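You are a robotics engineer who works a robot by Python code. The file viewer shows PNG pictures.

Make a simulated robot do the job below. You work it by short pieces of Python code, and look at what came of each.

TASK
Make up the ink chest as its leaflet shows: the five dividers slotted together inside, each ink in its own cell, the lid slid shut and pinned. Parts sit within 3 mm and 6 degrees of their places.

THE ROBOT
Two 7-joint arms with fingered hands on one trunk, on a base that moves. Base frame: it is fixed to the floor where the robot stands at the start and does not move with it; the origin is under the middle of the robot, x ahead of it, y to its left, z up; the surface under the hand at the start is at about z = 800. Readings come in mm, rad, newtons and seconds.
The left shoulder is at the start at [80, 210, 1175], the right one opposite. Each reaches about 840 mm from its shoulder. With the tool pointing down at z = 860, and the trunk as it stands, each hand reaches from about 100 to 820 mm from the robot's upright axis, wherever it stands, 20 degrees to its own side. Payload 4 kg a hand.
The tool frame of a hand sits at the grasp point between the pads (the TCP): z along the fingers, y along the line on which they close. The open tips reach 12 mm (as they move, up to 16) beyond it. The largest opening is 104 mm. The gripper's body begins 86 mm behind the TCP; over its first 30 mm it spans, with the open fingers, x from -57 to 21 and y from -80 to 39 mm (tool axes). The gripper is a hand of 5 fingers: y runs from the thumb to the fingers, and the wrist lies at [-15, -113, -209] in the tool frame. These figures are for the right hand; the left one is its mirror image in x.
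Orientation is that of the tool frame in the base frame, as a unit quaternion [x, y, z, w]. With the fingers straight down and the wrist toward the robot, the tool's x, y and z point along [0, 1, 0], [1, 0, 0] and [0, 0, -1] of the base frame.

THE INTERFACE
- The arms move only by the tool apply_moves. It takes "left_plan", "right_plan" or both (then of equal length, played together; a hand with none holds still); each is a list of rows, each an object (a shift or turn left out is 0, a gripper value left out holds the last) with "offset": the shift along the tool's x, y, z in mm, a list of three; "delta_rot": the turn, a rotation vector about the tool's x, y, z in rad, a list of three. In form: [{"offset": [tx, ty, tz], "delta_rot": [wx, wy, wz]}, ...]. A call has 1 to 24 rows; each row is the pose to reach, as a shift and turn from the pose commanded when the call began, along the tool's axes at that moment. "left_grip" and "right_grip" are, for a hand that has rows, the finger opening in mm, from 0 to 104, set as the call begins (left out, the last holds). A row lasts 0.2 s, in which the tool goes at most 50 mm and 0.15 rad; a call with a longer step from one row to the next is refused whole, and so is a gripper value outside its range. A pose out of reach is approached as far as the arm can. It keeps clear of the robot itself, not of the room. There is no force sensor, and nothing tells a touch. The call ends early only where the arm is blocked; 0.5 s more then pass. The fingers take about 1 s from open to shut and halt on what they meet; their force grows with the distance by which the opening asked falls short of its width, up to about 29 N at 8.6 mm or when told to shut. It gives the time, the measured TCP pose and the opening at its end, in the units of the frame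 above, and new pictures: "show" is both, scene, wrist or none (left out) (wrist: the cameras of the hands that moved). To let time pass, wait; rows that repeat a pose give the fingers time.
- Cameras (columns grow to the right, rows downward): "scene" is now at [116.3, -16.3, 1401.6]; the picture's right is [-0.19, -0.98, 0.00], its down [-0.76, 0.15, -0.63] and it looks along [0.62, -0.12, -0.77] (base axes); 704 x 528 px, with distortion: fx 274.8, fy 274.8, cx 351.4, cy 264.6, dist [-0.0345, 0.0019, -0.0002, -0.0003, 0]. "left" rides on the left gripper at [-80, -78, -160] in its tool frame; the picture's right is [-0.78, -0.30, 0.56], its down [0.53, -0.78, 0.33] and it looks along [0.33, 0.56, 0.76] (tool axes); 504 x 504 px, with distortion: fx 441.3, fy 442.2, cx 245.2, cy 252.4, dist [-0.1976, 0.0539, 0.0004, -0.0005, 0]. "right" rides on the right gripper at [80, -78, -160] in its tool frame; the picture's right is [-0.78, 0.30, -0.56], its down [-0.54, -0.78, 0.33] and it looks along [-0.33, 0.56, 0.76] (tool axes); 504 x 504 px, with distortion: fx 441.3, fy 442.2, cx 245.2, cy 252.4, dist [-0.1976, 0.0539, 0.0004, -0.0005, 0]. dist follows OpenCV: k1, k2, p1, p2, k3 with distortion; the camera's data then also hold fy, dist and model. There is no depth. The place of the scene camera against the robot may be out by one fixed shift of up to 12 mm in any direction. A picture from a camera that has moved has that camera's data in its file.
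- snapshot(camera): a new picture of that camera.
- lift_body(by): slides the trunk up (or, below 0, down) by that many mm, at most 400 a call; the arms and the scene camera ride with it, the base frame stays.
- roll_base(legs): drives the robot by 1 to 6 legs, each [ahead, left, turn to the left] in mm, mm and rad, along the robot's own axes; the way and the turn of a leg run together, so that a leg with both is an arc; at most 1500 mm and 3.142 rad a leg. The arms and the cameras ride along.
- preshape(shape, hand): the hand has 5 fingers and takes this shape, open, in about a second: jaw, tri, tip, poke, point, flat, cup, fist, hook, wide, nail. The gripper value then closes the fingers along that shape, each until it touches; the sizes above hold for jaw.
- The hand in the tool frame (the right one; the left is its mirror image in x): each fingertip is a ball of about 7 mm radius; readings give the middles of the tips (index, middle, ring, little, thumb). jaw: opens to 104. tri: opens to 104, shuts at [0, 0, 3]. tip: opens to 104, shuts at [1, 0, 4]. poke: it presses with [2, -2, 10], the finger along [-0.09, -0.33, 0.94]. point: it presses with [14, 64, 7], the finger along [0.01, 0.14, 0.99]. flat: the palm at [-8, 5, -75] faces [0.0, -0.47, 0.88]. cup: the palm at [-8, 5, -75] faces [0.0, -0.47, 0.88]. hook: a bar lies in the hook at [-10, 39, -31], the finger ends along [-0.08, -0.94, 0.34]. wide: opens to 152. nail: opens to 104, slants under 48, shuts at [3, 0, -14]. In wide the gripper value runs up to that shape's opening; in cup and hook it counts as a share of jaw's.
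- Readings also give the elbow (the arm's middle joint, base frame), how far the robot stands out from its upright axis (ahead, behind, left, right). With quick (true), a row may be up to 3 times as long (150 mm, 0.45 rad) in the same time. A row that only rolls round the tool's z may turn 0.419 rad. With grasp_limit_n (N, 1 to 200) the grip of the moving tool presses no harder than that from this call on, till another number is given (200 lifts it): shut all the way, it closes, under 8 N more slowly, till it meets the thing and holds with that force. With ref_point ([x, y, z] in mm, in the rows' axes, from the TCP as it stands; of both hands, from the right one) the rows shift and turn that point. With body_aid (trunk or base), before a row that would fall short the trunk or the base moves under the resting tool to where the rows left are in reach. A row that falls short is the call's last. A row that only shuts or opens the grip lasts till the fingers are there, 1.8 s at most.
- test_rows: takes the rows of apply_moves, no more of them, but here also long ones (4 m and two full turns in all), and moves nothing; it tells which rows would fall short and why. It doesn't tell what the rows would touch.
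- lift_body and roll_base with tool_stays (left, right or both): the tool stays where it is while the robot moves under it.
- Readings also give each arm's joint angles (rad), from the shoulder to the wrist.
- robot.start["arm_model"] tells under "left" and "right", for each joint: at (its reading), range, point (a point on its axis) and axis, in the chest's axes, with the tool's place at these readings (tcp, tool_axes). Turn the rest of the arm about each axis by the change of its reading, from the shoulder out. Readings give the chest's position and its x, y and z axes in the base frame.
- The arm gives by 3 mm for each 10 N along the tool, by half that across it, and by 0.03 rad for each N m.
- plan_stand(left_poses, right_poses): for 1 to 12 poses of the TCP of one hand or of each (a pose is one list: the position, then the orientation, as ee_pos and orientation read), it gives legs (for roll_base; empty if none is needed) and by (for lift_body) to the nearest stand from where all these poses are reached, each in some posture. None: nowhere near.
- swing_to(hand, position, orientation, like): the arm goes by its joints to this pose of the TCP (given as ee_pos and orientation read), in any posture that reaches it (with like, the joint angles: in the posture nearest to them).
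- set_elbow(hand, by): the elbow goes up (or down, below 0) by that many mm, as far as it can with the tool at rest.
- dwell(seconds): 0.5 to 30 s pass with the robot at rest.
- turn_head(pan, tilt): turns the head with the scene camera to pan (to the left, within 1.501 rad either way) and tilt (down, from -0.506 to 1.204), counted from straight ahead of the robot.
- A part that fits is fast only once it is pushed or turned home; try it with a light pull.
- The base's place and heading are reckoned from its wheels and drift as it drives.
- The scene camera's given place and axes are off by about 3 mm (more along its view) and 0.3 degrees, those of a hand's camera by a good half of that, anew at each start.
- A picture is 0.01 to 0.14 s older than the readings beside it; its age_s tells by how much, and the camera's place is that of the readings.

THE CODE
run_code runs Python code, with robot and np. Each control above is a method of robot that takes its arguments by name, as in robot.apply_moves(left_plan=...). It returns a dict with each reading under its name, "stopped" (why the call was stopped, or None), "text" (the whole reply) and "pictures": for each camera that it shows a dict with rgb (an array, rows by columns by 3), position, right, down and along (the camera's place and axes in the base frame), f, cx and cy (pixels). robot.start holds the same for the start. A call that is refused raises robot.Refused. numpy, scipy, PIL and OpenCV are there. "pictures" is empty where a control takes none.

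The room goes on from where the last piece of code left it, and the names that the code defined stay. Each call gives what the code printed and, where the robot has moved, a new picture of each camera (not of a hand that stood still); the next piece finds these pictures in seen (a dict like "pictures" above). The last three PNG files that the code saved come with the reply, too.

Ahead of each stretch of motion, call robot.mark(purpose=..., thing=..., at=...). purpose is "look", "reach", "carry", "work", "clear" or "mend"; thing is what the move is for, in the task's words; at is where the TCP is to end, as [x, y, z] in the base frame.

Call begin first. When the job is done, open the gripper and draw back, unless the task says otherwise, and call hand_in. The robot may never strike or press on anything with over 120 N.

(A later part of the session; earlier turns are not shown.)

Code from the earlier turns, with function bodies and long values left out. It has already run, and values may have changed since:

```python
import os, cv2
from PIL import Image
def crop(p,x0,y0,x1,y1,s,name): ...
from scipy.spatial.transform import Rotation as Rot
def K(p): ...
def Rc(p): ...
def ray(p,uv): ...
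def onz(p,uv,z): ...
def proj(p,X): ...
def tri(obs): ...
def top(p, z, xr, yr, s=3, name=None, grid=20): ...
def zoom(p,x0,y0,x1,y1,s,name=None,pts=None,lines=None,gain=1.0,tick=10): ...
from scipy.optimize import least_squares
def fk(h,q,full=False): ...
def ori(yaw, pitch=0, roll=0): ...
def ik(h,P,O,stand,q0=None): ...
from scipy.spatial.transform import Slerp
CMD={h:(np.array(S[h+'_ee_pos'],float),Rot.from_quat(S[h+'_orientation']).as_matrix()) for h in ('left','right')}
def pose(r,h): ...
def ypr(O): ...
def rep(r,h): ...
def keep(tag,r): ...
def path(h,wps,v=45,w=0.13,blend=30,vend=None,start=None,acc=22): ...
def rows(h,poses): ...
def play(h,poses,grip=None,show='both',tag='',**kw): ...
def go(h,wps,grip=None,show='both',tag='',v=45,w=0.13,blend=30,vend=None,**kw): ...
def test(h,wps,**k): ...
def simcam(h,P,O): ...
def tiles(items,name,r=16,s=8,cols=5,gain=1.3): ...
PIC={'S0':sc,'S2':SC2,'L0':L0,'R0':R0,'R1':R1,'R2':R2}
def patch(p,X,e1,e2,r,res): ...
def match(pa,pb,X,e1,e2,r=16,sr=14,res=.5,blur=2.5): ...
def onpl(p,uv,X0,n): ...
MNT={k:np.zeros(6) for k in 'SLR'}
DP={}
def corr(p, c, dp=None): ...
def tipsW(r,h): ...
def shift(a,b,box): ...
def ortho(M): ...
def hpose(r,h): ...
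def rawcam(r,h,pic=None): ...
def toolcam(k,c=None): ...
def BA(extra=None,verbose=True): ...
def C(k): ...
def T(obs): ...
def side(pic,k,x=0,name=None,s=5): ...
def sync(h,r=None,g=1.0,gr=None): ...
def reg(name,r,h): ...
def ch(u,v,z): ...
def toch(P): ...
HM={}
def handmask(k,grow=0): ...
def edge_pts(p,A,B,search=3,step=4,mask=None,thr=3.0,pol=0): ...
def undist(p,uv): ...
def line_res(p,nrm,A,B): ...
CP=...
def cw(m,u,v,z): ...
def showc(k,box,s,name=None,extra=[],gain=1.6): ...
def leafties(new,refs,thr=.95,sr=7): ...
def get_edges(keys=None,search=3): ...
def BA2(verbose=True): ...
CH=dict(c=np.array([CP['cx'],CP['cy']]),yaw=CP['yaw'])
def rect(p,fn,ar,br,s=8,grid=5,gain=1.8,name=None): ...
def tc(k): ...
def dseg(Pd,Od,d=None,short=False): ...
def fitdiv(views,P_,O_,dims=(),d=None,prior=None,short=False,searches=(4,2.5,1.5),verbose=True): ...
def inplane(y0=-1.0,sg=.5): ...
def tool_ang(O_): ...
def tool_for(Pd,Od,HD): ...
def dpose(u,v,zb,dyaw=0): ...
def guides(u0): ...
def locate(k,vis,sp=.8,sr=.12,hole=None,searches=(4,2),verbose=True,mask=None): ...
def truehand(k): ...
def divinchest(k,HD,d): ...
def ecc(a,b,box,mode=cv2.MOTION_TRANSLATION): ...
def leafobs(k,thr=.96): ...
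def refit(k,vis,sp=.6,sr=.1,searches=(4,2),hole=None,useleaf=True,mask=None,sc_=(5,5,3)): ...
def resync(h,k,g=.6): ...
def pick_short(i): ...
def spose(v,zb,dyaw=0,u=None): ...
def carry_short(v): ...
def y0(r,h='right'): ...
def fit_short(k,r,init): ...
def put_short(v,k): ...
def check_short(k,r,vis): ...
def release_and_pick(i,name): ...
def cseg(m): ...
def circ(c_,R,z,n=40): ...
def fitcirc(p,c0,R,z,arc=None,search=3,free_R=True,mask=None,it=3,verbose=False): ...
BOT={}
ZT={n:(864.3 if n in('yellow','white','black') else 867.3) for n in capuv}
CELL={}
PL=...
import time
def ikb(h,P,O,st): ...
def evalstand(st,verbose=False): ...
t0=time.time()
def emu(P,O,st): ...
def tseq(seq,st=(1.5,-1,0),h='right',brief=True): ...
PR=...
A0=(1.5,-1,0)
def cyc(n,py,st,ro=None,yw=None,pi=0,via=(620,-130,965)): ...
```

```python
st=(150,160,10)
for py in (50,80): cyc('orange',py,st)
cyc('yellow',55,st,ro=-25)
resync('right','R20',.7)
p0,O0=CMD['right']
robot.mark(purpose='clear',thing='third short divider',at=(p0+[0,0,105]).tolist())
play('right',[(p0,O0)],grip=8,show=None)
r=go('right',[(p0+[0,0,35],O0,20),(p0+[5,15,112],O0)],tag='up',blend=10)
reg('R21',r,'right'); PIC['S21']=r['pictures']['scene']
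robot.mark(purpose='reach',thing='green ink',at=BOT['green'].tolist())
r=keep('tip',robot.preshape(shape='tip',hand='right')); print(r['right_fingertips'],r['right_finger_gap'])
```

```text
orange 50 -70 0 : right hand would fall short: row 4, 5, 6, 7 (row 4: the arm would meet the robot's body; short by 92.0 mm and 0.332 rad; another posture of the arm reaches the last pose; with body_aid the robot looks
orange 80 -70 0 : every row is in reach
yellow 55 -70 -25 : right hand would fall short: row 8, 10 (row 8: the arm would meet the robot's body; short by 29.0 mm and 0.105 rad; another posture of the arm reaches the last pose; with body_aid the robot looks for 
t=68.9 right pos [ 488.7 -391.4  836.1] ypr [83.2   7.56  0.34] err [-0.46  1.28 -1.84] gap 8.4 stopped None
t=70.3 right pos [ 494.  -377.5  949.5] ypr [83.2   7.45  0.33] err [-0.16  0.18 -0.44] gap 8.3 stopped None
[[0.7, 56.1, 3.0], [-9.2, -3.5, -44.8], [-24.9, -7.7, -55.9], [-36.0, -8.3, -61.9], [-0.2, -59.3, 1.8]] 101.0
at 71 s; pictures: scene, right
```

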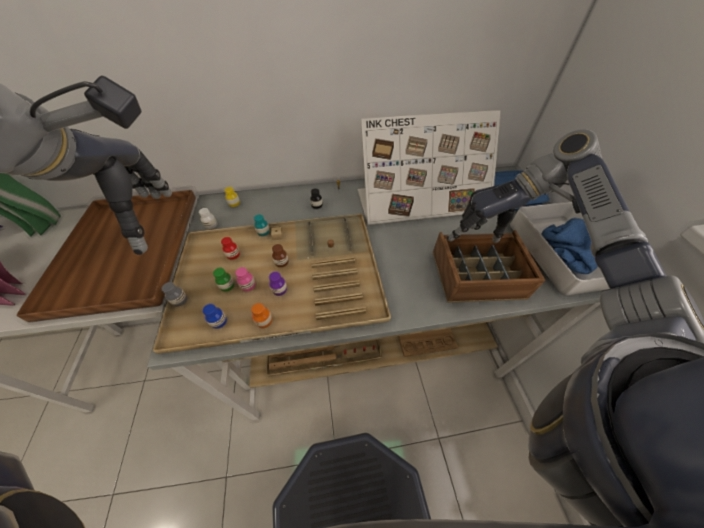

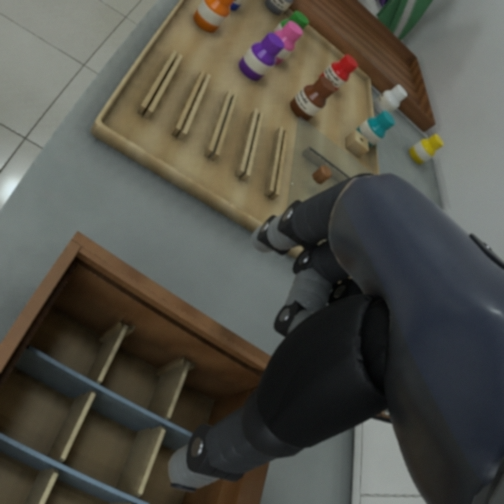

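```python
def play2(pr,pl,grip=None,show='both',tag='',**kw):
    n=len(pr); pl=pl+[pl[-1]]*(n-len(pl)); assert n<=24 and len(pl)==n
    a=dict(right_plan=rows('right',pr),left_plan=rows('left',pl),show=show,**kw)
    if grip is not None: a['right_grip']=float(grip)
    r=keep(tag,robot.apply_moves(**a))
    if r['stopped']:
        print('STOPPED',r['text']); CMD['right']=pose(r,'right'); CMD['left']=pose(r,'left')
    else: CMD['right']=pr[-1]; CMD['left']=pl[-1]
    rep(r,'right'); rep(r,'left'); return r
for n in ('green','blue'):
    cc,R_,e=fitcirc(C('L0'),BOT[n],13.6,ZT[n],free_R=False,search=2); print(n,cc,e)
b=BOT['orange']; O=ori(15)
pr=path('right',[(np.array([490,-150,965.]),ori(45)),(b+[0,-25,60],O),(b+[0,0,32],O)],blend=[60,20])
pl=path('left',[(np.array([370,350,1140.]),ori(10))],v=25)
print(len(pr),len(pl)); print(robot.test_rows(right_plan=rows('right',pr),left_plan=rows('left',pl+[pl[-1]]*(len(pr)-len(pl))))['text'][:300])
robot.mark(purpose='reach',thing='orange ink',at=(b+[0,0,-4]).tolist())
r=play2(pr,pl,grip=40,tag='o1')
c=reg('R22',r,'right'); reg('L22',r,'left'); PIC['S22']=r['pictures']['scene']; print(r['right_fingertips'])
zoom(c,100,180,380,480,4,'a.png',lines=[circ(b,13.7,b[2])],gain=1.5,tick=20)
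```

```text
green [572.8  224.46] 0.1535128252530935
blue [469.27 234.77] 0.16106426570754717
14 8
every row is in reach
left fingertips at the last pose, as now bent (base frame): [[426.0, 354.0, 1138.0], [424.0, 371.0, 1137.0], [422.0, 388.0, 1141.0], [416.0, 402.0, 1160.0], [310.0, 339.0, 1139.0]]
right fingertips at the last pose, as now bent (base frame): [[505.0, 143.0, 895.0], [450.0, 118.
t=75.1 right pos [452.1 128.  899.8] ypr [14.95 -0.23  0.11] err [1.44 0.63 0.5 ] gap 40.2 stopped None
t=75.1 left pos [ 367.5  348.6 1140.7] ypr [ 9.82  0.07 -0.09] err [-2.5 -1.4  0.7] gap 103.8 stopped None
[[-0.1, 26.6, 3.7], [-8.9, -4.1, -47.1], [-24.9, -7.7, -55.9], [-36.1, -7.9, -61.2], [0.0, -28.1, 2.7]]
at 75 s; pictures: scene, right, left, a.png
```

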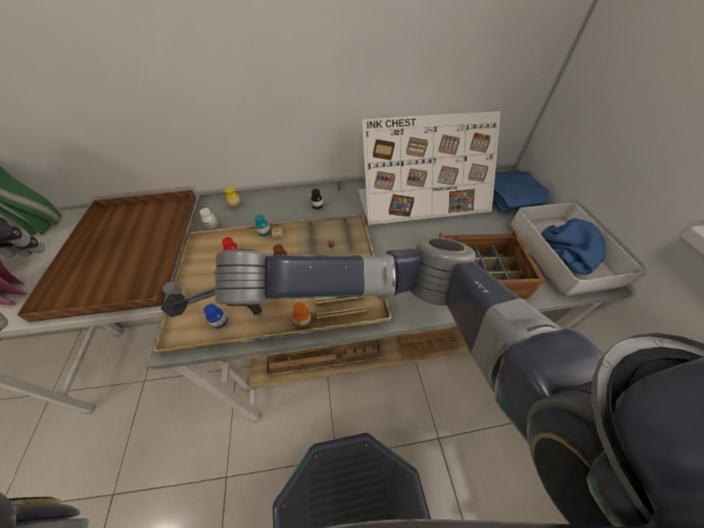

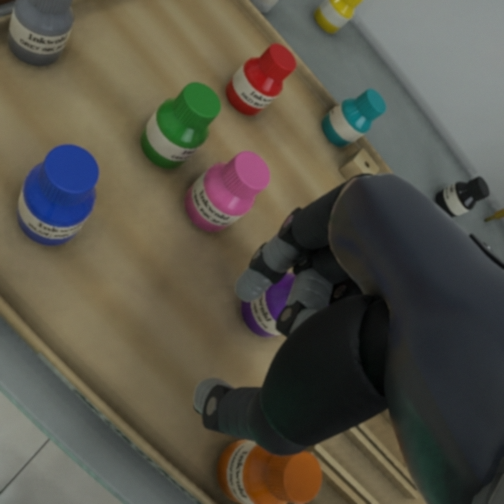

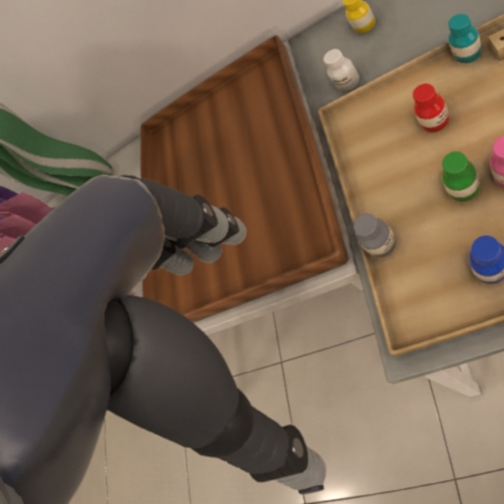

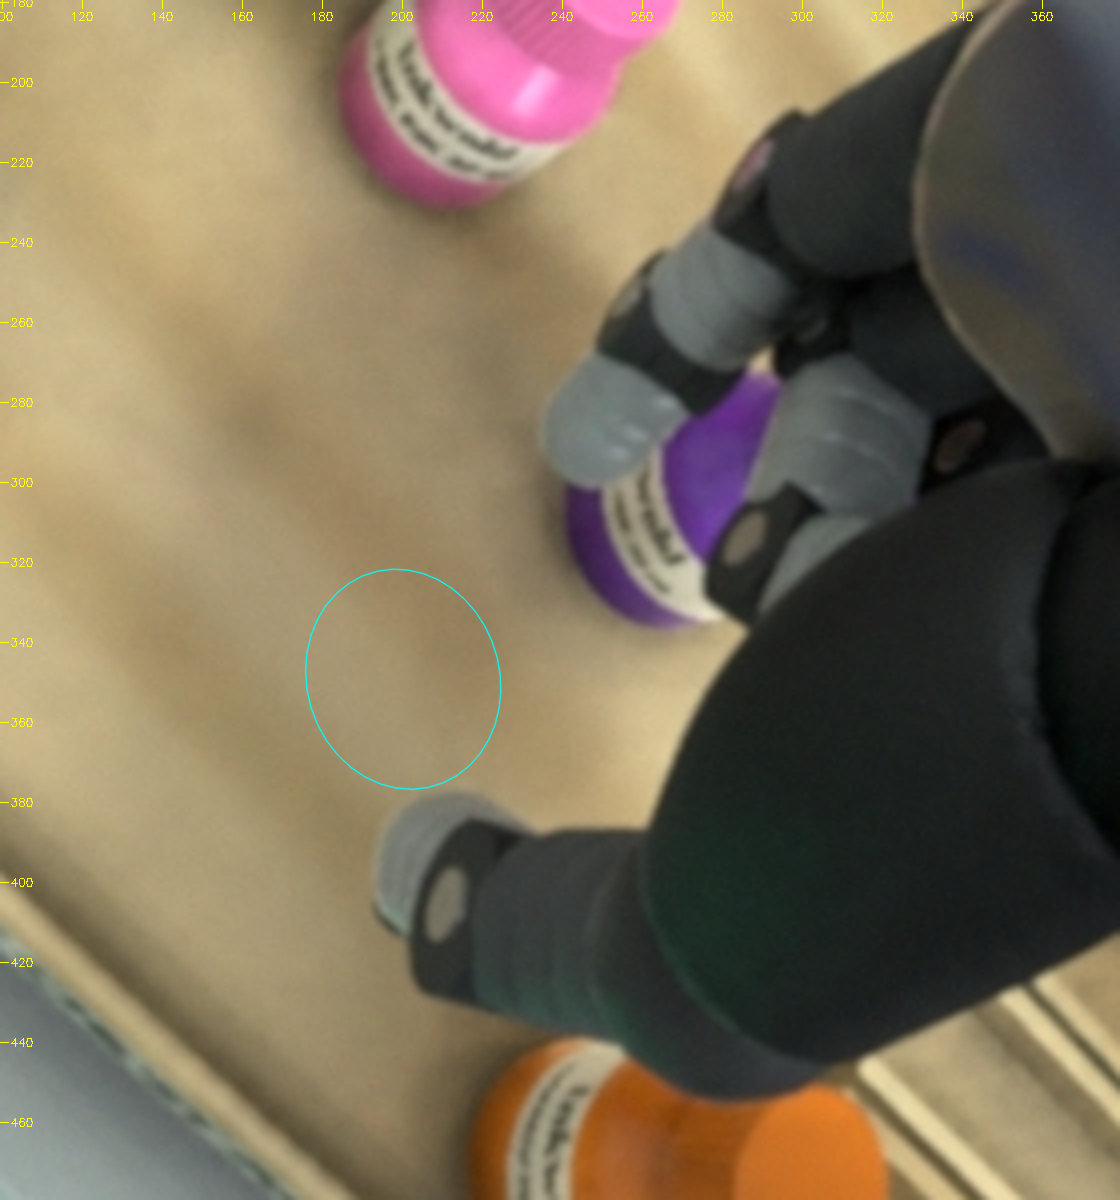

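```python
print(tri([(C('R22'),(302,477)),(C('S22'),(300.5,309))]))
cc,R_,e=fitcirc(C('R22'),onz(C('R22'),(302,477),867.3),13.7,867.3); print(cc,R_,e)
OLD_ORANGE=BOT['orange'].copy(); BOT['orange']=np.r_[cc,867.3]
BOT['green'][:2]=(572.8,224.5); BOT['blue'][:2]=(469.3,234.8)
for n in ('blue','green','pink','red','teal'):
    cc,R_,e=fitcirc(C('R22'),BOT[n],13.7,ZT[n],free_R=False); print(n,cc,BOT[n],round(e,2))
for n in ('blue','green','gray','red','teal','white'):
    cc,R_,e=fitcirc(C('L22'),BOT[n],13.7,ZT[n],free_R=False); print('L',n,cc,BOT[n],round(e,2))
ls=[circ(b,13.7,b[2]) for b in BOT.values()]
zoom(C('R22'),0,0,504,504,2.4,'a.png',lines=ls,gain=1.3,tick=20)
zoom(C('S22'),150,170,560,350,3,'b.png',lines=ls,gain=1.3,tick=20)
top(C('R22'),812,(380,520),(-40,140),6,'c.png',grid=10)
```

```text
(array([436.49,  35.6 , 861.02]), [1.98, 1.98])
[436.26  38.7 ] 13.540367283384263 0.163067965990221
blue [469.99 235.37] [469.3 234.8 867.3] 0.15
green [573.52 224.84] [572.8 224.5 867.3] 0.13
pink [563.82 170.09] [562.91 169.74 867.3 ] 0.12
red [681.45 217.02] [680.23 216.89 867.3 ] 0.24
teal [759.78 132.16] [758.38 132.49 867.3 ] 0.25
L blue [468.06 234.41] [469.3 234.8 867.3] 0.17
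L green [571.61 223.78] [572.8 224.5 867.3] 0.12
L gray [548.7  339.67] [549.76 340.27 867.3 ] 0.14
L red [679.19 216.06] [680.23 216.89 867.3 ] 0.14
L teal [757.39 131.51] [758.38 132.49 867.3 ] 0.2
L white [825.12 298.24] [826.   298.54 864.3 ] 0.22
at 75 s; pictures: a.png, b.png, c.png
```

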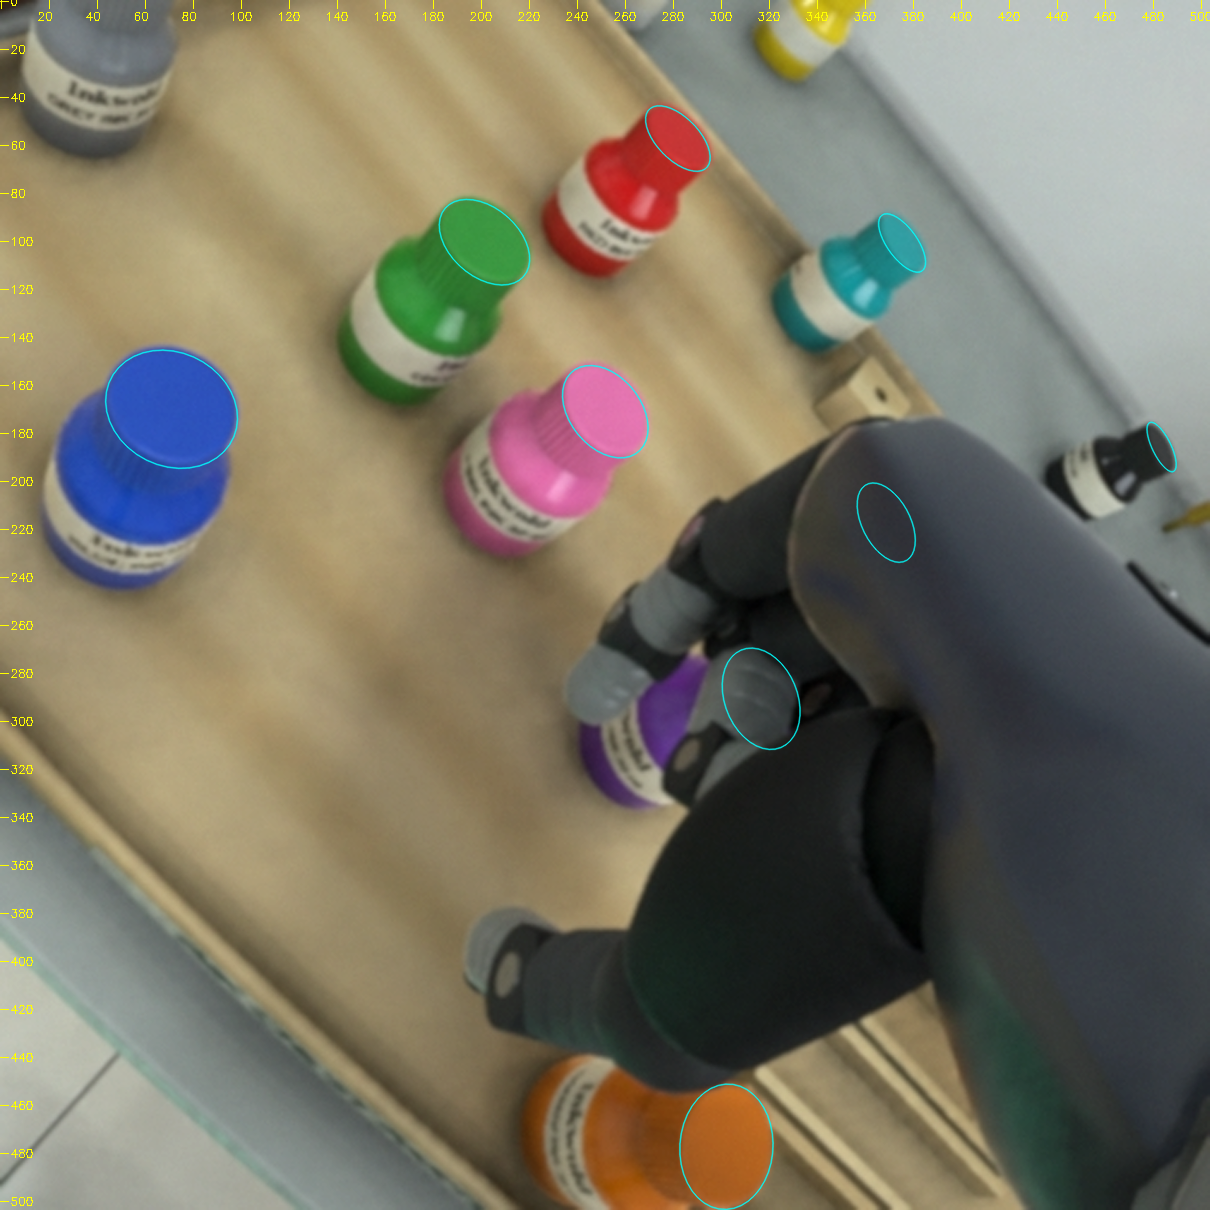

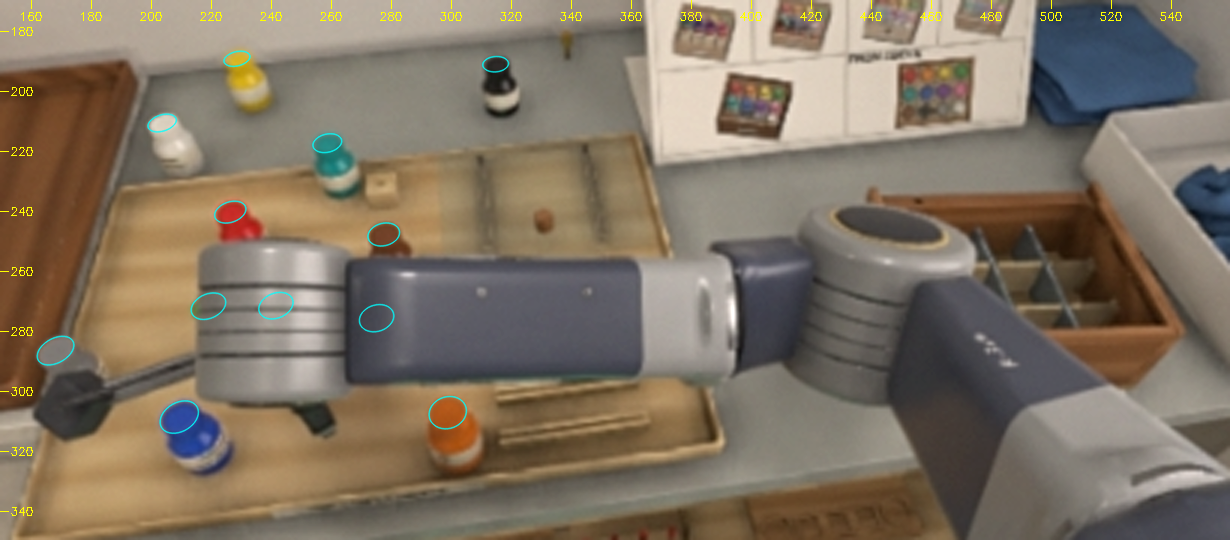

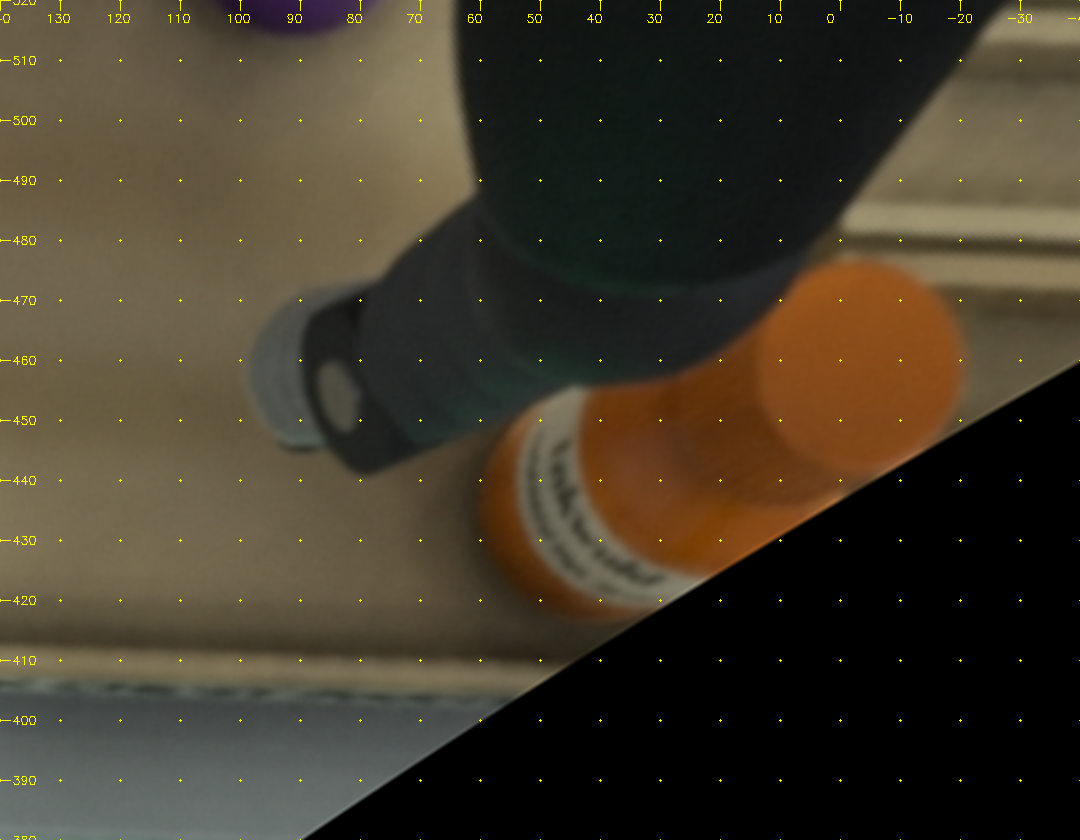

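```python
sync('right',g=.7,gr=.4)
b=BOT['orange']-[.4,.2,0]; O=ori(5)
G=b+[0,0,-4.5]+O@[0,.7,0]
robot.mark(purpose='reach',thing='orange ink',at=G.tolist())
r=go('right',[(G+[0,0,34],O),(G,O,15)],blend=14,tag='o2')
c=reg('R23',r,'right'); PIC['S23']=r['pictures']['scene']; print(r['right_fingertips'])
zoom(c,120,220,340,440,5,'a.png',lines=[circ(b,13.7,b[2]),circ(b,20,838),circ(b,20,806)],gain=1.5,tick=20)
```

```text
t=76.8 right pos [435.5  38.1 862.2] ypr [ 5.27 -0.33 -0.15] err [-1.06 -0.46 -0.6 ] gap 40.2 stopped None
[[-0.1, 26.6, 3.7], [-8.9, -4.1, -47.1], [-24.9, -7.7, -55.9], [-36.1, -7.9, -61.2], [0.0, -28.1, 2.7]]
at 77 s; pictures: scene, right, a.png
```

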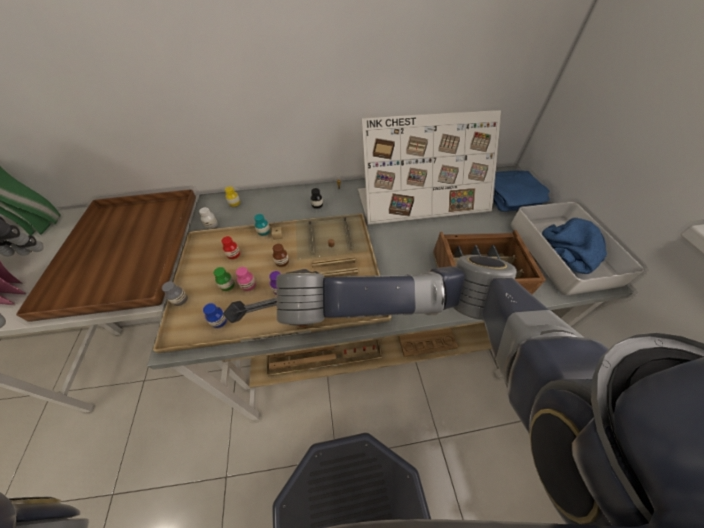

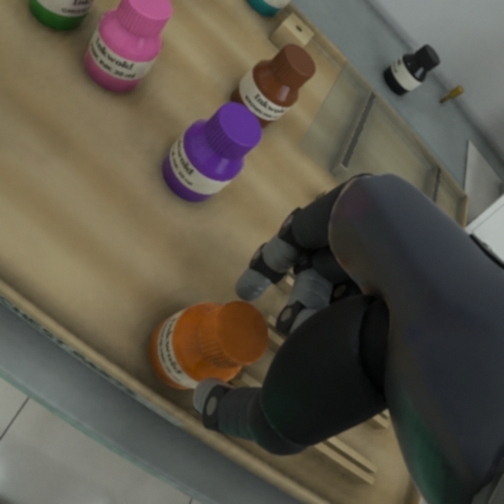

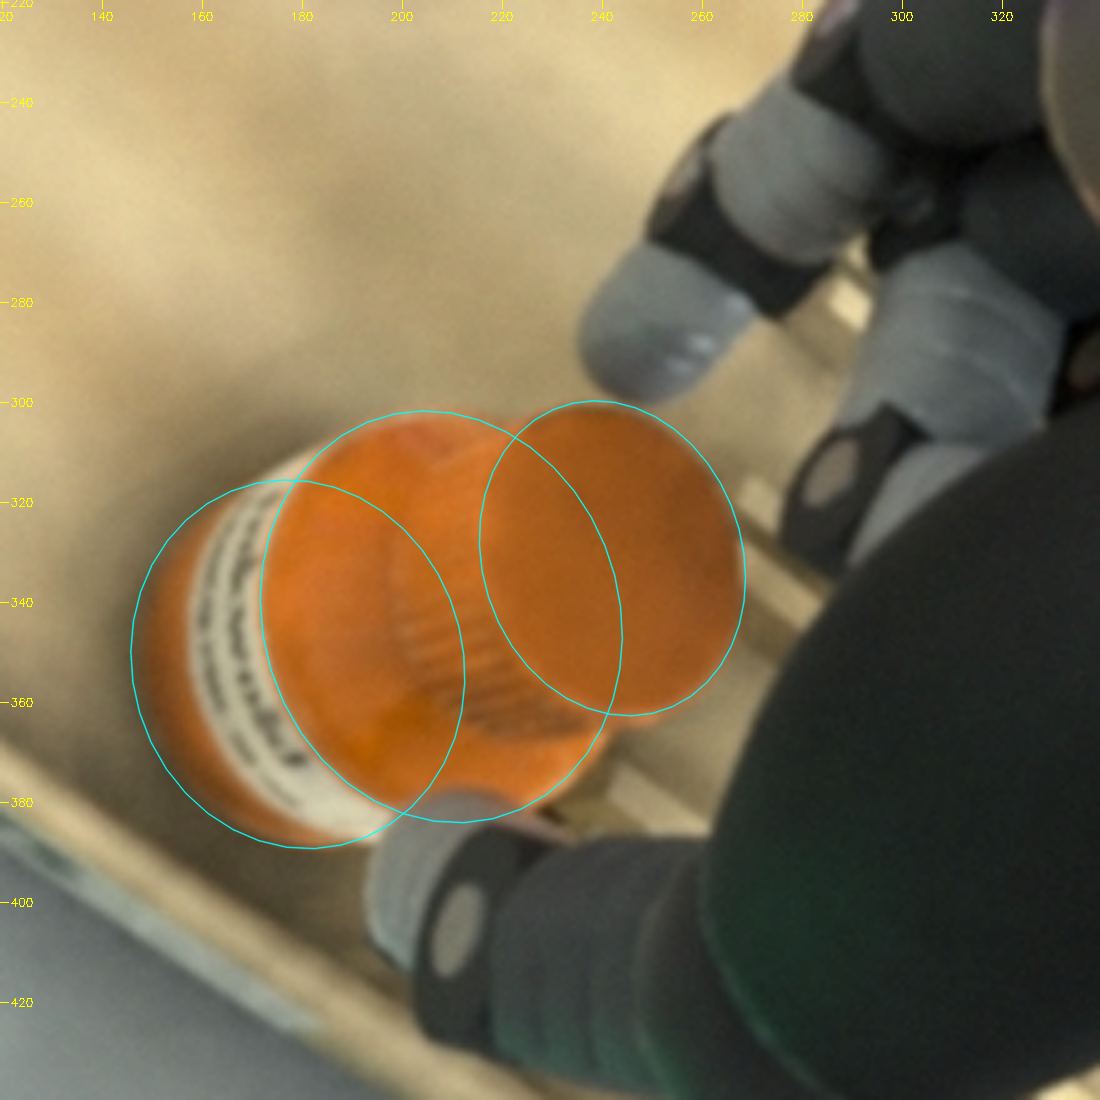

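```python
r=play('right',[CMD['right']],grip=0,tag='o3',grasp_limit_n=12)
c=reg('R24',r,'right'); print(r['right_fingertips'])
HM['R2']=np.array([(504,235),(400,170),(345,170),(330,185),(285,210),(250,250),(234,283),(232,305),(262,305),(275,305),(272,340),(262,372),(235,362),(205,362),(192,385),(200,425),(250,440),(275,455),(310,450),(383,412),(400,455),(420,504),(504,504)],np.int32)
hmb=np.zeros((504,504),np.uint8); cv2.fillPoly(hmb,[HM['R2']],1)
BD=dict(Rc=13.7,Rb=20.,h1=29.3,h2=49.,H=60.)
def bcirc(Pt,ax,R,h,a0=0,a1=360,n=25,ref=None):
    # circle of the bottle; angle 0 faces the point ref
    d=(ref-Pt) if ref is not None else np.array([1.,0,0]); ea=d-ax*(d@ax); ea/=np.linalg.norm(ea); eb=np.cross(ax,ea)
    t=np.radians(np.linspace(a0,a1,n))[:,None]; return Pt+ax*h+R*(np.cos(t)*ea+np.sin(t)*eb)
def fitbottle(cam,Pt,ax,prior,dims=(),searches=(4,2.5,1.5),mask=None,verbose=True,arcs=None,bd=None):
    bd=dict(bd or BD); ea=np.cross(ax,[1,.3,0.1]); ea/=np.linalg.norm(ea); eb=np.cross(ax,ea); mask=hmb if mask is None else mask
    def un(x):
        a=ax+np.radians(x[3])*ea+np.radians(x[4])*eb; return Pt+x[:3],a/np.linalg.norm(a),{**bd,**dict(zip(dims,x[5:]))}
    x=np.r_[np.zeros(5),[bd[k] for k in dims]]
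    arcs=arcs or [('Rc',None,-180,180),('Rb','h1',-65,65),('Rb','h2',-65,65)]
    for se in searches:
        P_,a,d=un(x); E=[]
        for Rn,hn,a0,a1 in arcs:
            Q=bcirc(P_,a,d[Rn],d[hn] if hn else 0,a0,a1,int((a1-a0)/12)+1,cam['position'])
            e=[edge_pts(cam,p_,q_,search=se,step=50,thr=1.5,mask=mask)[1:2] for p_,q_ in zip(Q[:-1],Q[1:])]
            e=[z for z in e if len(z)]
            if e: E.append((Rn,hn,ray(cam,np.vstack(e+e[:1]))[:-1]))
        def f(x,parts=False):
            P_,a,d=un(x); R_=[]
            for Rn,hn,D in E:
                c0=P_+a*(d[hn] if hn else 0); X=cam['position']+D*(((c0-cam['position'])@a)/(D@a))[:,None]
                R_.append(np.linalg.norm(X-c0,axis=1)-d[Rn])
            if parts: return R_
            R_=[e/.2*min(1,np.sqrt(6/len(e))) for e in R_]; R_=[np.sign(e)*np.sqrt(2*(np.sqrt(1+e*e)-1)) for e in R_]
            return np.concatenate(R_+[np.ravel(prior(P_,a,d)),x[:5]/10])
        o=least_squares(f,x); x=o.x
    if verbose: print(' '.join('%s %.2f/%.2f(%d)'%(E[i][1],np.median(e),e.std(),len(e)) for i,e in enumerate(f(x,True))),'sd',np.sqrt(np.diag(np.linalg.inv(o.jac.T@o.jac))))
    return un(x)
def blines(Pt,ax,d=None,ref=None):
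    d=d or BD; return [bcirc(Pt,ax,d['Rc'],0),bcirc(Pt,ax,d['Rb'],d['h1'],-90,90,ref=ref),bcirc(Pt,ax,d['Rb'],d['h2'],-90,90,ref=ref),bcirc(Pt,ax,d['Rb']-1,d['H'],-90,90,ref=ref)]
dn=np.array([0,0,-1.])
vert=lambda P_,a,d:[a[0]/.0005,a[1]/.0005,(P_[2]-867.3)/.05]
for k,n in (('R23','orange'),('R23','purple'),('R22','blue'),('R22','pink'),('R22','green'),('R9','purple')):
    o=fitbottle(C(k),BOT[n],dn,vert,dims=('Rc','Rb','h1','h2'),searches=(5,3,1.5)); print(k,n,o[0],{a:round(b_,1) for a,b_ in o[2].items()})
```

```text
t=78.3 right pos [435.5  38.1 862.2] ypr [ 5.27 -0.33 -0.15] err [-1.06 -0.46 -0.6 ] gap 25.7 stopped None
[[0.3, 18.6, 3.6], [-8.7, -3.4, -50.9], [-24.1, -7.4, -59.7], [-36.5, -8.0, -65.6], [0.0, -18.0, 2.3]]
None 0.02/0.32(25) h1 0.02/0.14(9) h2 0.03/0.10(10) sd [0.12 0.1  0.05 0.03 0.03 0.09 0.27 0.69 0.8 ]
R23 orange [435.43  38.63 867.3 ] {'Rc': np.float64(13.5), 'Rb': np.float64(19.9), 'h1': np.float64(28.4), 'h2': np.float64(46.1), 'H': 60.0}
None 0.01/0.36(30) h1 -0.03/0.07(10) h2 0.01/0.08(10) sd [0.14 0.08 0.05 0.03 0.03 0.09 0.25 0.39 0.42]
R23 purple [534.22  89.09 867.3 ] {'Rc': np.float64(13.9), 'Rb': np.float64(19.7), 'h1': np.float64(28.8), 'h2': np.float64(46.3), 'H': 60.0}
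None -0.02/0.15(30) h1 0.03/0.09(10) h2 0.01/0.10(10) sd [0.12 0.09 0.05 0.03 0.03 0.08 0.24 0.68 0.74]
R22 blue [470.01 235.35 867.3 ] {'Rc': np.float64(13.6), 'Rb': np.float64(19.6), 'h1': np.float64(28.5), 'h2': np.float64(46.5), 'H': 60.0}
None 0.04/0.23(30) h1 -0.01/0.38(10) h2 0.01/0.55(9) sd [0.13 0.1  0.05 0.03 0.03 0.09 0.38 0.57 0.58]
R22 pink [563.8  169.88 867.3 ] {'Rc': np.float64(13.7), 'Rb': np.float64(16.4), 'h1': np.float64(36.4), 'h2': np.float64(50.5), 'H': 60.0}
None -0.04/0.25(29) h1 0.02/0.07(10) h2 -0.01/0.09(10) sd [0.13 0.08 0.05 0.03 0.03 0.09 0.26 0.38 0.41]
R22 green [573.52 224.83 867.3 ] {'Rc': np.float64(13.7), 'Rb': np.float64(19.5), 'h1': np.float64(28.5), 'h2': np.float64(45.9), 'H': 60.0}
None -0.04/0.14(30) h1 0.02/0.06(10) h2 0.00/0.04(9) sd [0.13 0.08 0.05 0.03 0.03 0.08 0.25 0.43 0.47]
R9 purple [534.4   89.25 867.3 ] {'Rc': np.float64(13.7), 'Rb': np.float64(19.6), 'h1': np.float64(28.7), 'h2': np.float64(45.9), 'H': 60.0}
at 78 s; pictures: scene, right
```

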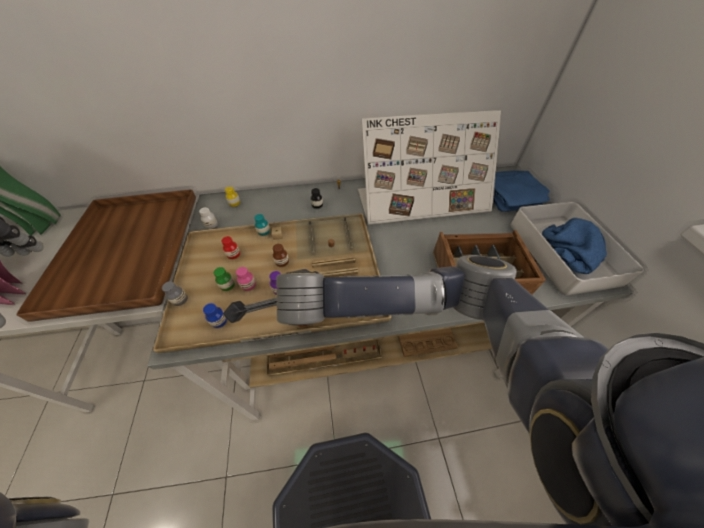

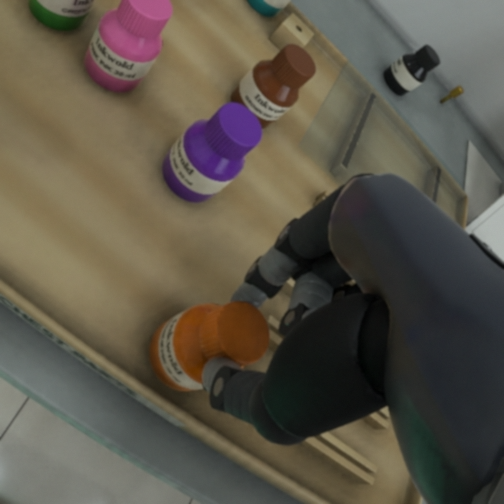

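```python
BD.update(Rc=13.7,Rb=19.65,h1=28.6,h2=46.1,H=60.5)
def grip_prior(r,sg=.5):
    t=np.array(r['right_fingertips']); m=.5*(t[0]+t[4])
    def pr(P_,a,d):
        w=m-P_; w=w-a*(w@a); return [w[1]/sg,w[0]/1.5]
    return pr
def inhand(k,r,HB,**kw):
    o=fitbottle(tc(k),HB[0],HB[1],grip_prior(r),**kw); print('in hand',o[0],'tilt x,y',np.degrees(np.arcsin(o[1][:2]))); return o[:2]
HB=inhand('R24',r,(np.array([0,0,-5.]),np.array([0,0,1.])))
def bpose(n,zb,HB,yaw,du=0,dv=0,level=1.0,ax0=None):
    """tool pose that puts the bottle's bottom centre over its cell at height zb; level: share of the tilt taken out"""
    a=HB[1] if ax0 is None else (level*HB[1]+(1-level)*ax0); a=a/np.linalg.norm(a)
    # tool whose y stays near the given yaw and whose axis a points straight down
    ey=np.array([0,1.,0]); ey=ey-a*(ey@a); ey/=np.linalg.norm(ey); B=np.c_[np.cross(ey,a),ey,a]
    O=ori(CH['yaw']+yaw)@B.T
    return ch(CELL[n][0]+du,CELL[n][1]+dv,zb)-O@(HB[0]+HB[1]*BD['H']),O
def carry(n,HB,yaw,du,dv,vias=(),lift=None,zb=856,w=.14):
    p0,O0=CMD['right']; pB,OB=bpose(n,zb,HB,yaw,du,dv); zc=pB[2]+(900-zb)
    wps=[p0+[0,0,22],(p0+[0,0,0] if lift is None else p0+np.r_[lift,0])*[1,1,0]+[0,0,zc-4]]+[np.r_[v_,zc+6] for v_ in vias]+[np.r_[pB[:2],zc+12]]
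    Ls=np.cumsum([0]+[np.linalg.norm((b_-a_)[:2]) for a_,b_ in zip(wps[1:-1],wps[2:])]); sl=Slerp([0,1],Rot.from_matrix([O0,OB]))
    W_=[(wps[0],O0,22),(wps[1],O0)]+[(q,sl(min(1,l/Ls[-1])).as_matrix()) for q,l in zip(wps[2:],Ls[1:])]+[(pB,OB,18)]
    bl=[10,22]+[70]*len(vias)+[18]
    t=robot.test_rows(right_plan=rows('right',[x[:2] for x in W_]))['text'].split('\n')[0]
    if 'every row' not in t: print('NOT MOVED:',t); return None
    robot.mark(purpose='carry',thing=n+' ink',at=(pB+[0,0,807-zb]).tolist())
    return go('right',W_,blend=bl,tag='carry '+n,w=w)
sync('right',g=.6,gr=.4)
r=carry('orange',HB,70,6,0)
c=reg('R25',r,'right'); PIC['S25']=r['pictures']['scene']; print(r['right_fingertips'])
HB2=inhand('R25',r,HB); p,O=truehand('R25')
showc('R25',(0,0,504,504),2.4,'a.png',extra=[(l,(0,255,0)) for l in blines(p+O@HB2[0],O@HB2[1],ref=c['position'])])
```

```text
None -0.06/0.25(25) h1 0.04/0.14(8) h2 -0.02/0.15(10) sd [0.29 0.25 0.54 0.28 0.3 ]
in hand [ 0.02  0.52 -4.84] tilt x,y [ 0.14 -1.44]
t=82.9 right pos [ 436.1 -455.2  910.1] ypr [61.04  1.2  -0.05] err [-1.99  2.1  -1.55] gap 24.9 stopped None
[[0.3, 18.6, 3.6], [-8.3, -0.9, -58.6], [-25.8, -4.2, -66.3], [-37.5, -4.6, -70.3], [0.0, -18.0, 2.3]]
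None 0.01/0.20(23) h1 -0.04/0.09(8) h2 0.04/0.36(10) sd [0.28 0.26 0.55 0.26 0.31]
in hand [-0.15  0.23 -4.78] tilt x,y [-0.31 -1.04]
at 83 s; pictures: scene, right, a.png
```

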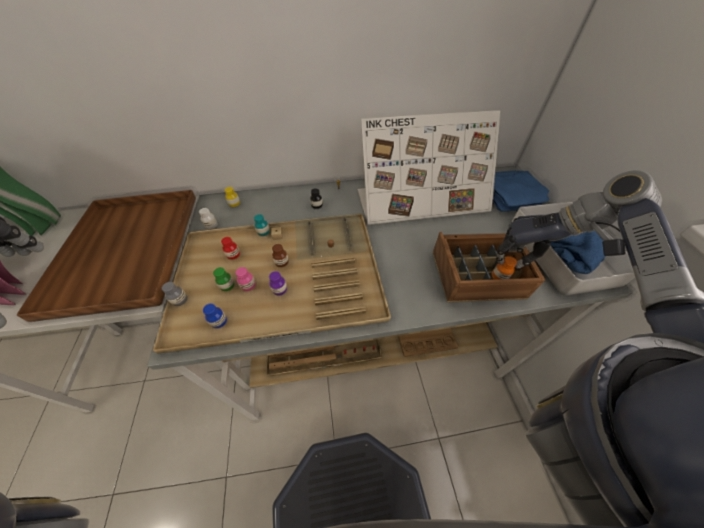

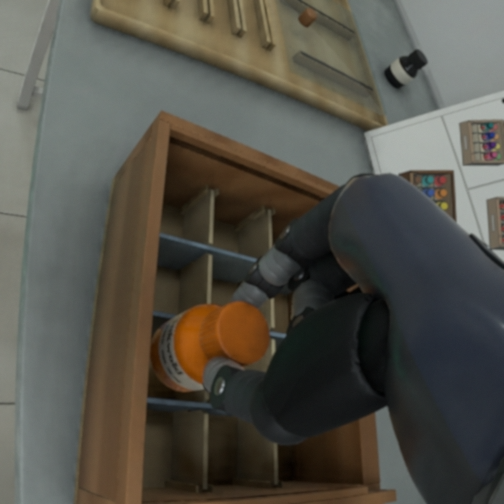

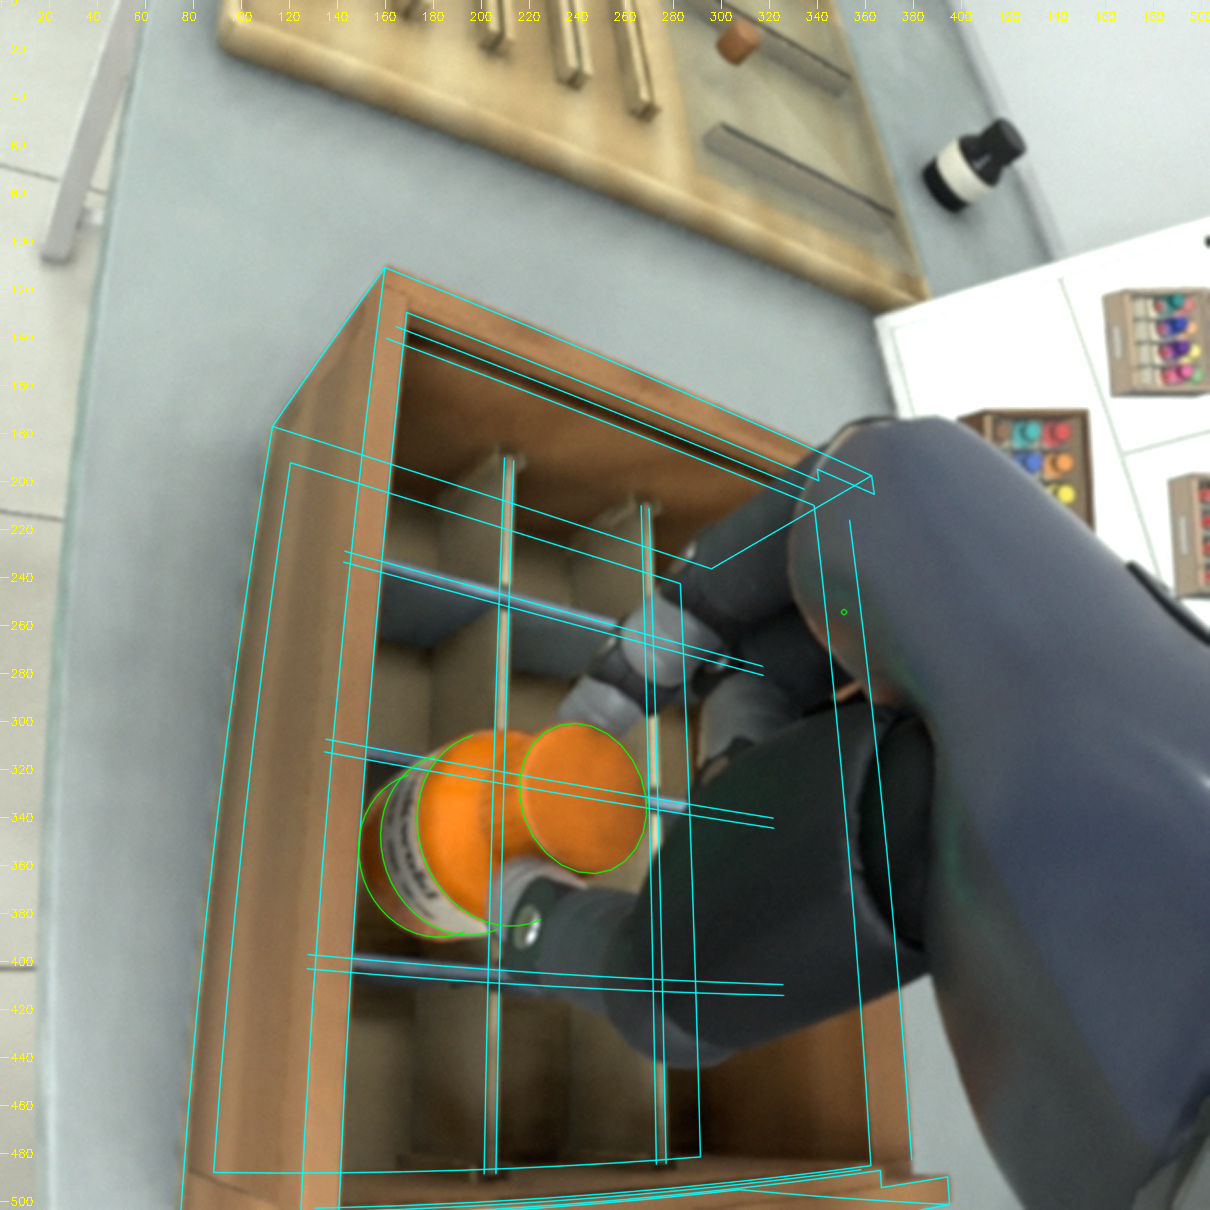

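```python
PLACED=[]
def boxes():
    m=CP; B=[((-m['Db'],m['W'],m['z0']),(m['Df'],m['Wo'],m['zt'])),((-m['Db'],-m['Wo'],m['z0']),(m['Df'],-m['W'],m['zt'])),((-m['Db'],-m['Wo'],m['z0']),(-m['D'],m['Wo'],m['zt'])),((m['D'],-m['Wo'],m['z0']),(m['Df'],m['Wo'],m['zf']))]
    B[0]=(B[0][0],(m['ul'],m['Wo'],m['zt'])); B[1]=(B[1][0],(m['ul'],-m['W'],m['zt']))
    B+=[((m['ul'],m['Wl'],m['z0']),(m['Df'],m['Wo'],m['zt'])),((m['ul'],-m['Wo'],m['z0']),(m['Df'],-m['Wl'],m['zt']))]
    for n in PLACED:
        u,v_=CELL[n]; B+=[((u-15,v_-15,807),(u+15,v_+15,869)),((u-20,v_-20,807),(u+20,v_+20,845))]
    return [(np.array(a)+.4,np.array(b_)-.4) for a,b_ in B]
ENAMES='Lout Lin Lin2 Lend Rout Rin Rin2 Rend Fout Fin Bout Bin Lvb Rvb Lvf Rvf Lslot Rslot dNa dNb dFa dFb dRa dRb dMa dMb dLa dLb'.split()
def samples(c_,mask,names=None,step=4):
    s=cseg(CP); o=toch(c_['position']); out=[]; h,w=c_['rgb'].shape[:2]
    for n in (names or ENAMES):
        A,B=s[n]; L=np.linalg.norm(B-A); ts=np.linspace(0,1,max(3,int(L/step))+2)[1:-1]; X=A+ts[:,None]*(B-A); Q=toch(X); ok=np.ones(len(ts),bool)
        if n[:2] in('dN','dF'): ok&=np.min(np.abs(Q[:,1:2]-[-48,0,48]),1)>6
        if n[:2] in('dR','dM','dL'): ok&=np.min(np.abs(Q[:,0:1]-[-21.6,26.4]),1)>4
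        D=o-Q
        for lo,hi in boxes():
            with np.errstate(divide='ignore',invalid='ignore'): t1=(lo-Q)/D; t2=(hi-Q)/D
            tn=np.minimum(t1,t2).max(1); tx=np.maximum(t1,t2).min(1); ok&=~((tx>np.maximum(tn,0))&(tn<1))
        u=proj(c_,X); ok&=(u[:,0]>8)&(u[:,1]>8)&(u[:,0]<w-9)&(u[:,1]<h-9)
        ok&=(np.linalg.norm((X-c_['position'])@Rc(c_).T[:,:2],axis=1)/((X-c_['position'])@c_['along'])<(0.95 if c_['f']>300 else 2))
        if mask is not None: ok[ok]&=mask[u[ok,1].astype(int),u[ok,0].astype(int)]==0
        if ok.sum()>=2: out.append((n,ts[ok]))
    return out
def heldmask(k,HB):
    m=hmb.copy()
    if HB is not None:
        t=toolcam('R'); u=proj(t,np.vstack([bcirc(HB[0],HB[1],R_,h_) for R_,h_ in ((15,0),(21,22),(21,61))])); cv2.fillConvexPoly(m,cv2.convexHull(u.astype(np.int32)),1)
    return cv2.dilate(m,np.ones((9,9),np.uint8))
def autofit(k,mask=None,rng=6,yr=1.5,sp=.6,sr=.1,names=None,update=True):
    DP.pop(k,None); c_=C(k); im=cv2.GaussianBlur(c_['rgb'].astype(np.float32)**.5*16,(0,0),1.0); gx=cv2.Sobel(im,cv2.CV_32F,1,0)/8; gy=cv2.Sobel(im,cv2.CV_32F,0,1)/8
    sm=samples(c_,mask,names); s=cseg(CP)
    X=np.vstack([s[n][0]+t[:,None]*(s[n][1]-s[n][0]) for n,t in sm]); Dv=np.vstack([np.tile((s[n][1]-s[n][0])/np.linalg.norm(s[n][1]-s[n][0]),(len(t),1)) for n,t in sm])
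    tt=proj(c_,X+Dv)-proj(c_,X); tt/=np.linalg.norm(tt,axis=1)[:,None]; nr=np.c_[-tt[:,1],tt[:,0]]; c0=np.array([CP['cx'],CP['cy'],0]); best=[]
    for dyaw in np.arange(-yr,yr+.01,.5):
        Xr=(X-c0)@Rot.from_euler('z',dyaw,degrees=True).as_matrix().T+c0; u0=proj(c_,Xr); jx=proj(c_,Xr+[1,0,0])-u0; jy=proj(c_,Xr+[0,1,0])-u0
        for dx in np.arange(-rng,rng+.01,.75):
            for dy in np.arange(-rng,rng+.01,.75):
                u=(u0+dx*jx+dy*jy).astype(np.float32)[None]
                g=cv2.remap(gx,u[...,0],u[...,1],cv2.INTER_LINEAR)[0]*nr[:,:1]+cv2.remap(gy,u[...,0],u[...,1],cv2.INTER_LINEAR)[0]*nr[:,1:]
                best.append((np.minimum(np.linalg.norm(g,axis=1),14).mean(),dx,dy,dyaw))
    best.sort(reverse=True); b0=best[0]; sec=next(b_ for b_ in best if np.hypot(b_[1]-b0[1],b_[2]-b0[2])>2.)
    c0=np.array([CP['cx'],CP['cy'],CP['yaw']]); x=np.r_[np.zeros(6),b0[1:]]
    un=lambda x:(corr(PIC[k],MNT[k[0]],x[:6]),{**CP,**dict(zip(('cx','cy','yaw'),c0+x[6:]))})
    for se in (2,1.5):
        c_,cp=un(x); s=cseg(cp); E=[]
        for n,ts in sm:
            A,B=s[n]; runs=np.split(ts,np.where(np.diff(ts)>1.5*np.min(np.diff(ts)))[0]+1)
            e=[edge_pts(c_,A+q[0]*(B-A),A+q[-1]*(B-A),search=se,step=6,thr=1.5) for q in runs if len(q)>1]; e=[q for q in e if len(q)]
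            if e: E.append((n,undist(c_,np.vstack(e))))
        def f(x,parts=False):
            c_,cp=un(x); s=cseg(cp); R_=[line_res(c_,nr_,*s[n]) for n,nr_ in E]
            if parts: return R_
            R_=[np.sign(e)*np.sqrt(2*(np.sqrt(1+(e/.4)**2)-1))*min(1,np.sqrt(2.5/len(e))) for e in R_]
            return np.concatenate(R_+[x/np.r_[[sp]*3,[sr]*3,8,8,3]])
        x=least_squares(f,x).x
    res=np.concatenate(f(x,True)); DP[k]=x[:6]
    print(k,'score %.1f (next %.1f)'%(b0[0],sec[0]),'n',len(res),'med|e| %.2f'%np.median(np.abs(res)),'dp',x[:6],'chest moved',x[6:])
    if update: CP.update(un(x)[1]); CH.update(c=np.array([CP['cx'],CP['cy']]),yaw=CP['yaw'])
    return truehand(k)
def showv(k,mask,name,extra=[],box=(0,0,504,504),s_=2.2,gain=1.7):
    s=cseg(CP); pts=np.vstack([s[n][0]+t[:,None]*(s[n][1]-s[n][0]) for n,t in samples(C(k),mask)])
    im=zoom(C(k),*box,s_,None,lines=extra,gain=gain,tick=40)
    for u in proj(C(k),pts): cv2.circle(im,(int(((u[0]-box[0]+.5)*s_-.5)*16),int(((u[1]-box[1]+.5)*s_-.5)*16)),20,(0,255,255),-1,cv2.LINE_AA,4)
    Image.fromarray(im).save(name)
def hover(n,k,r,HB,**kw):
    reg(k,r,'right'); PIC['S'+k[1:]]=r['pictures']['scene']
    HB=inhand(k,r,HB); mk=heldmask(k,HB); p,O=autofit(k,mk,**kw)
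    bot=toch(p+O@(HB[0]+HB[1]*BD['H'])); tp=toch(p+O@HB[0]); print('bottom off cell',bot[:2]-CELL[n],'z %.1f'%bot[2],'top off',tp[:2]-CELL[n])
    showv(k,mk,'a.png',extra=[(l,(0,255,0)) for l in blines(p+O@HB[0],O@HB[1],ref=C(k)['position'])]); return HB
HB=hover('orange','R25',r,HB2)
```

```text
None 0.01/0.19(25) h1 -0.04/0.08(8) h2 0.03/0.36(10) sd [0.28 0.25 0.53 0.27 0.31]
in hand [-0.17  0.23 -4.76] tilt x,y [-0.32 -1.04]
R25 score 11.3 (next 8.7) n 305 med|e| 0.21 dp [-0.02  0.02  0.03 -0.01 -0.08  0.03] chest moved [ 0.05  0.84 -0.08]
bottom off cell [4.06 0.57] z 854.2 top off [3.7  0.54]
at 83 s; pictures: a.png
```

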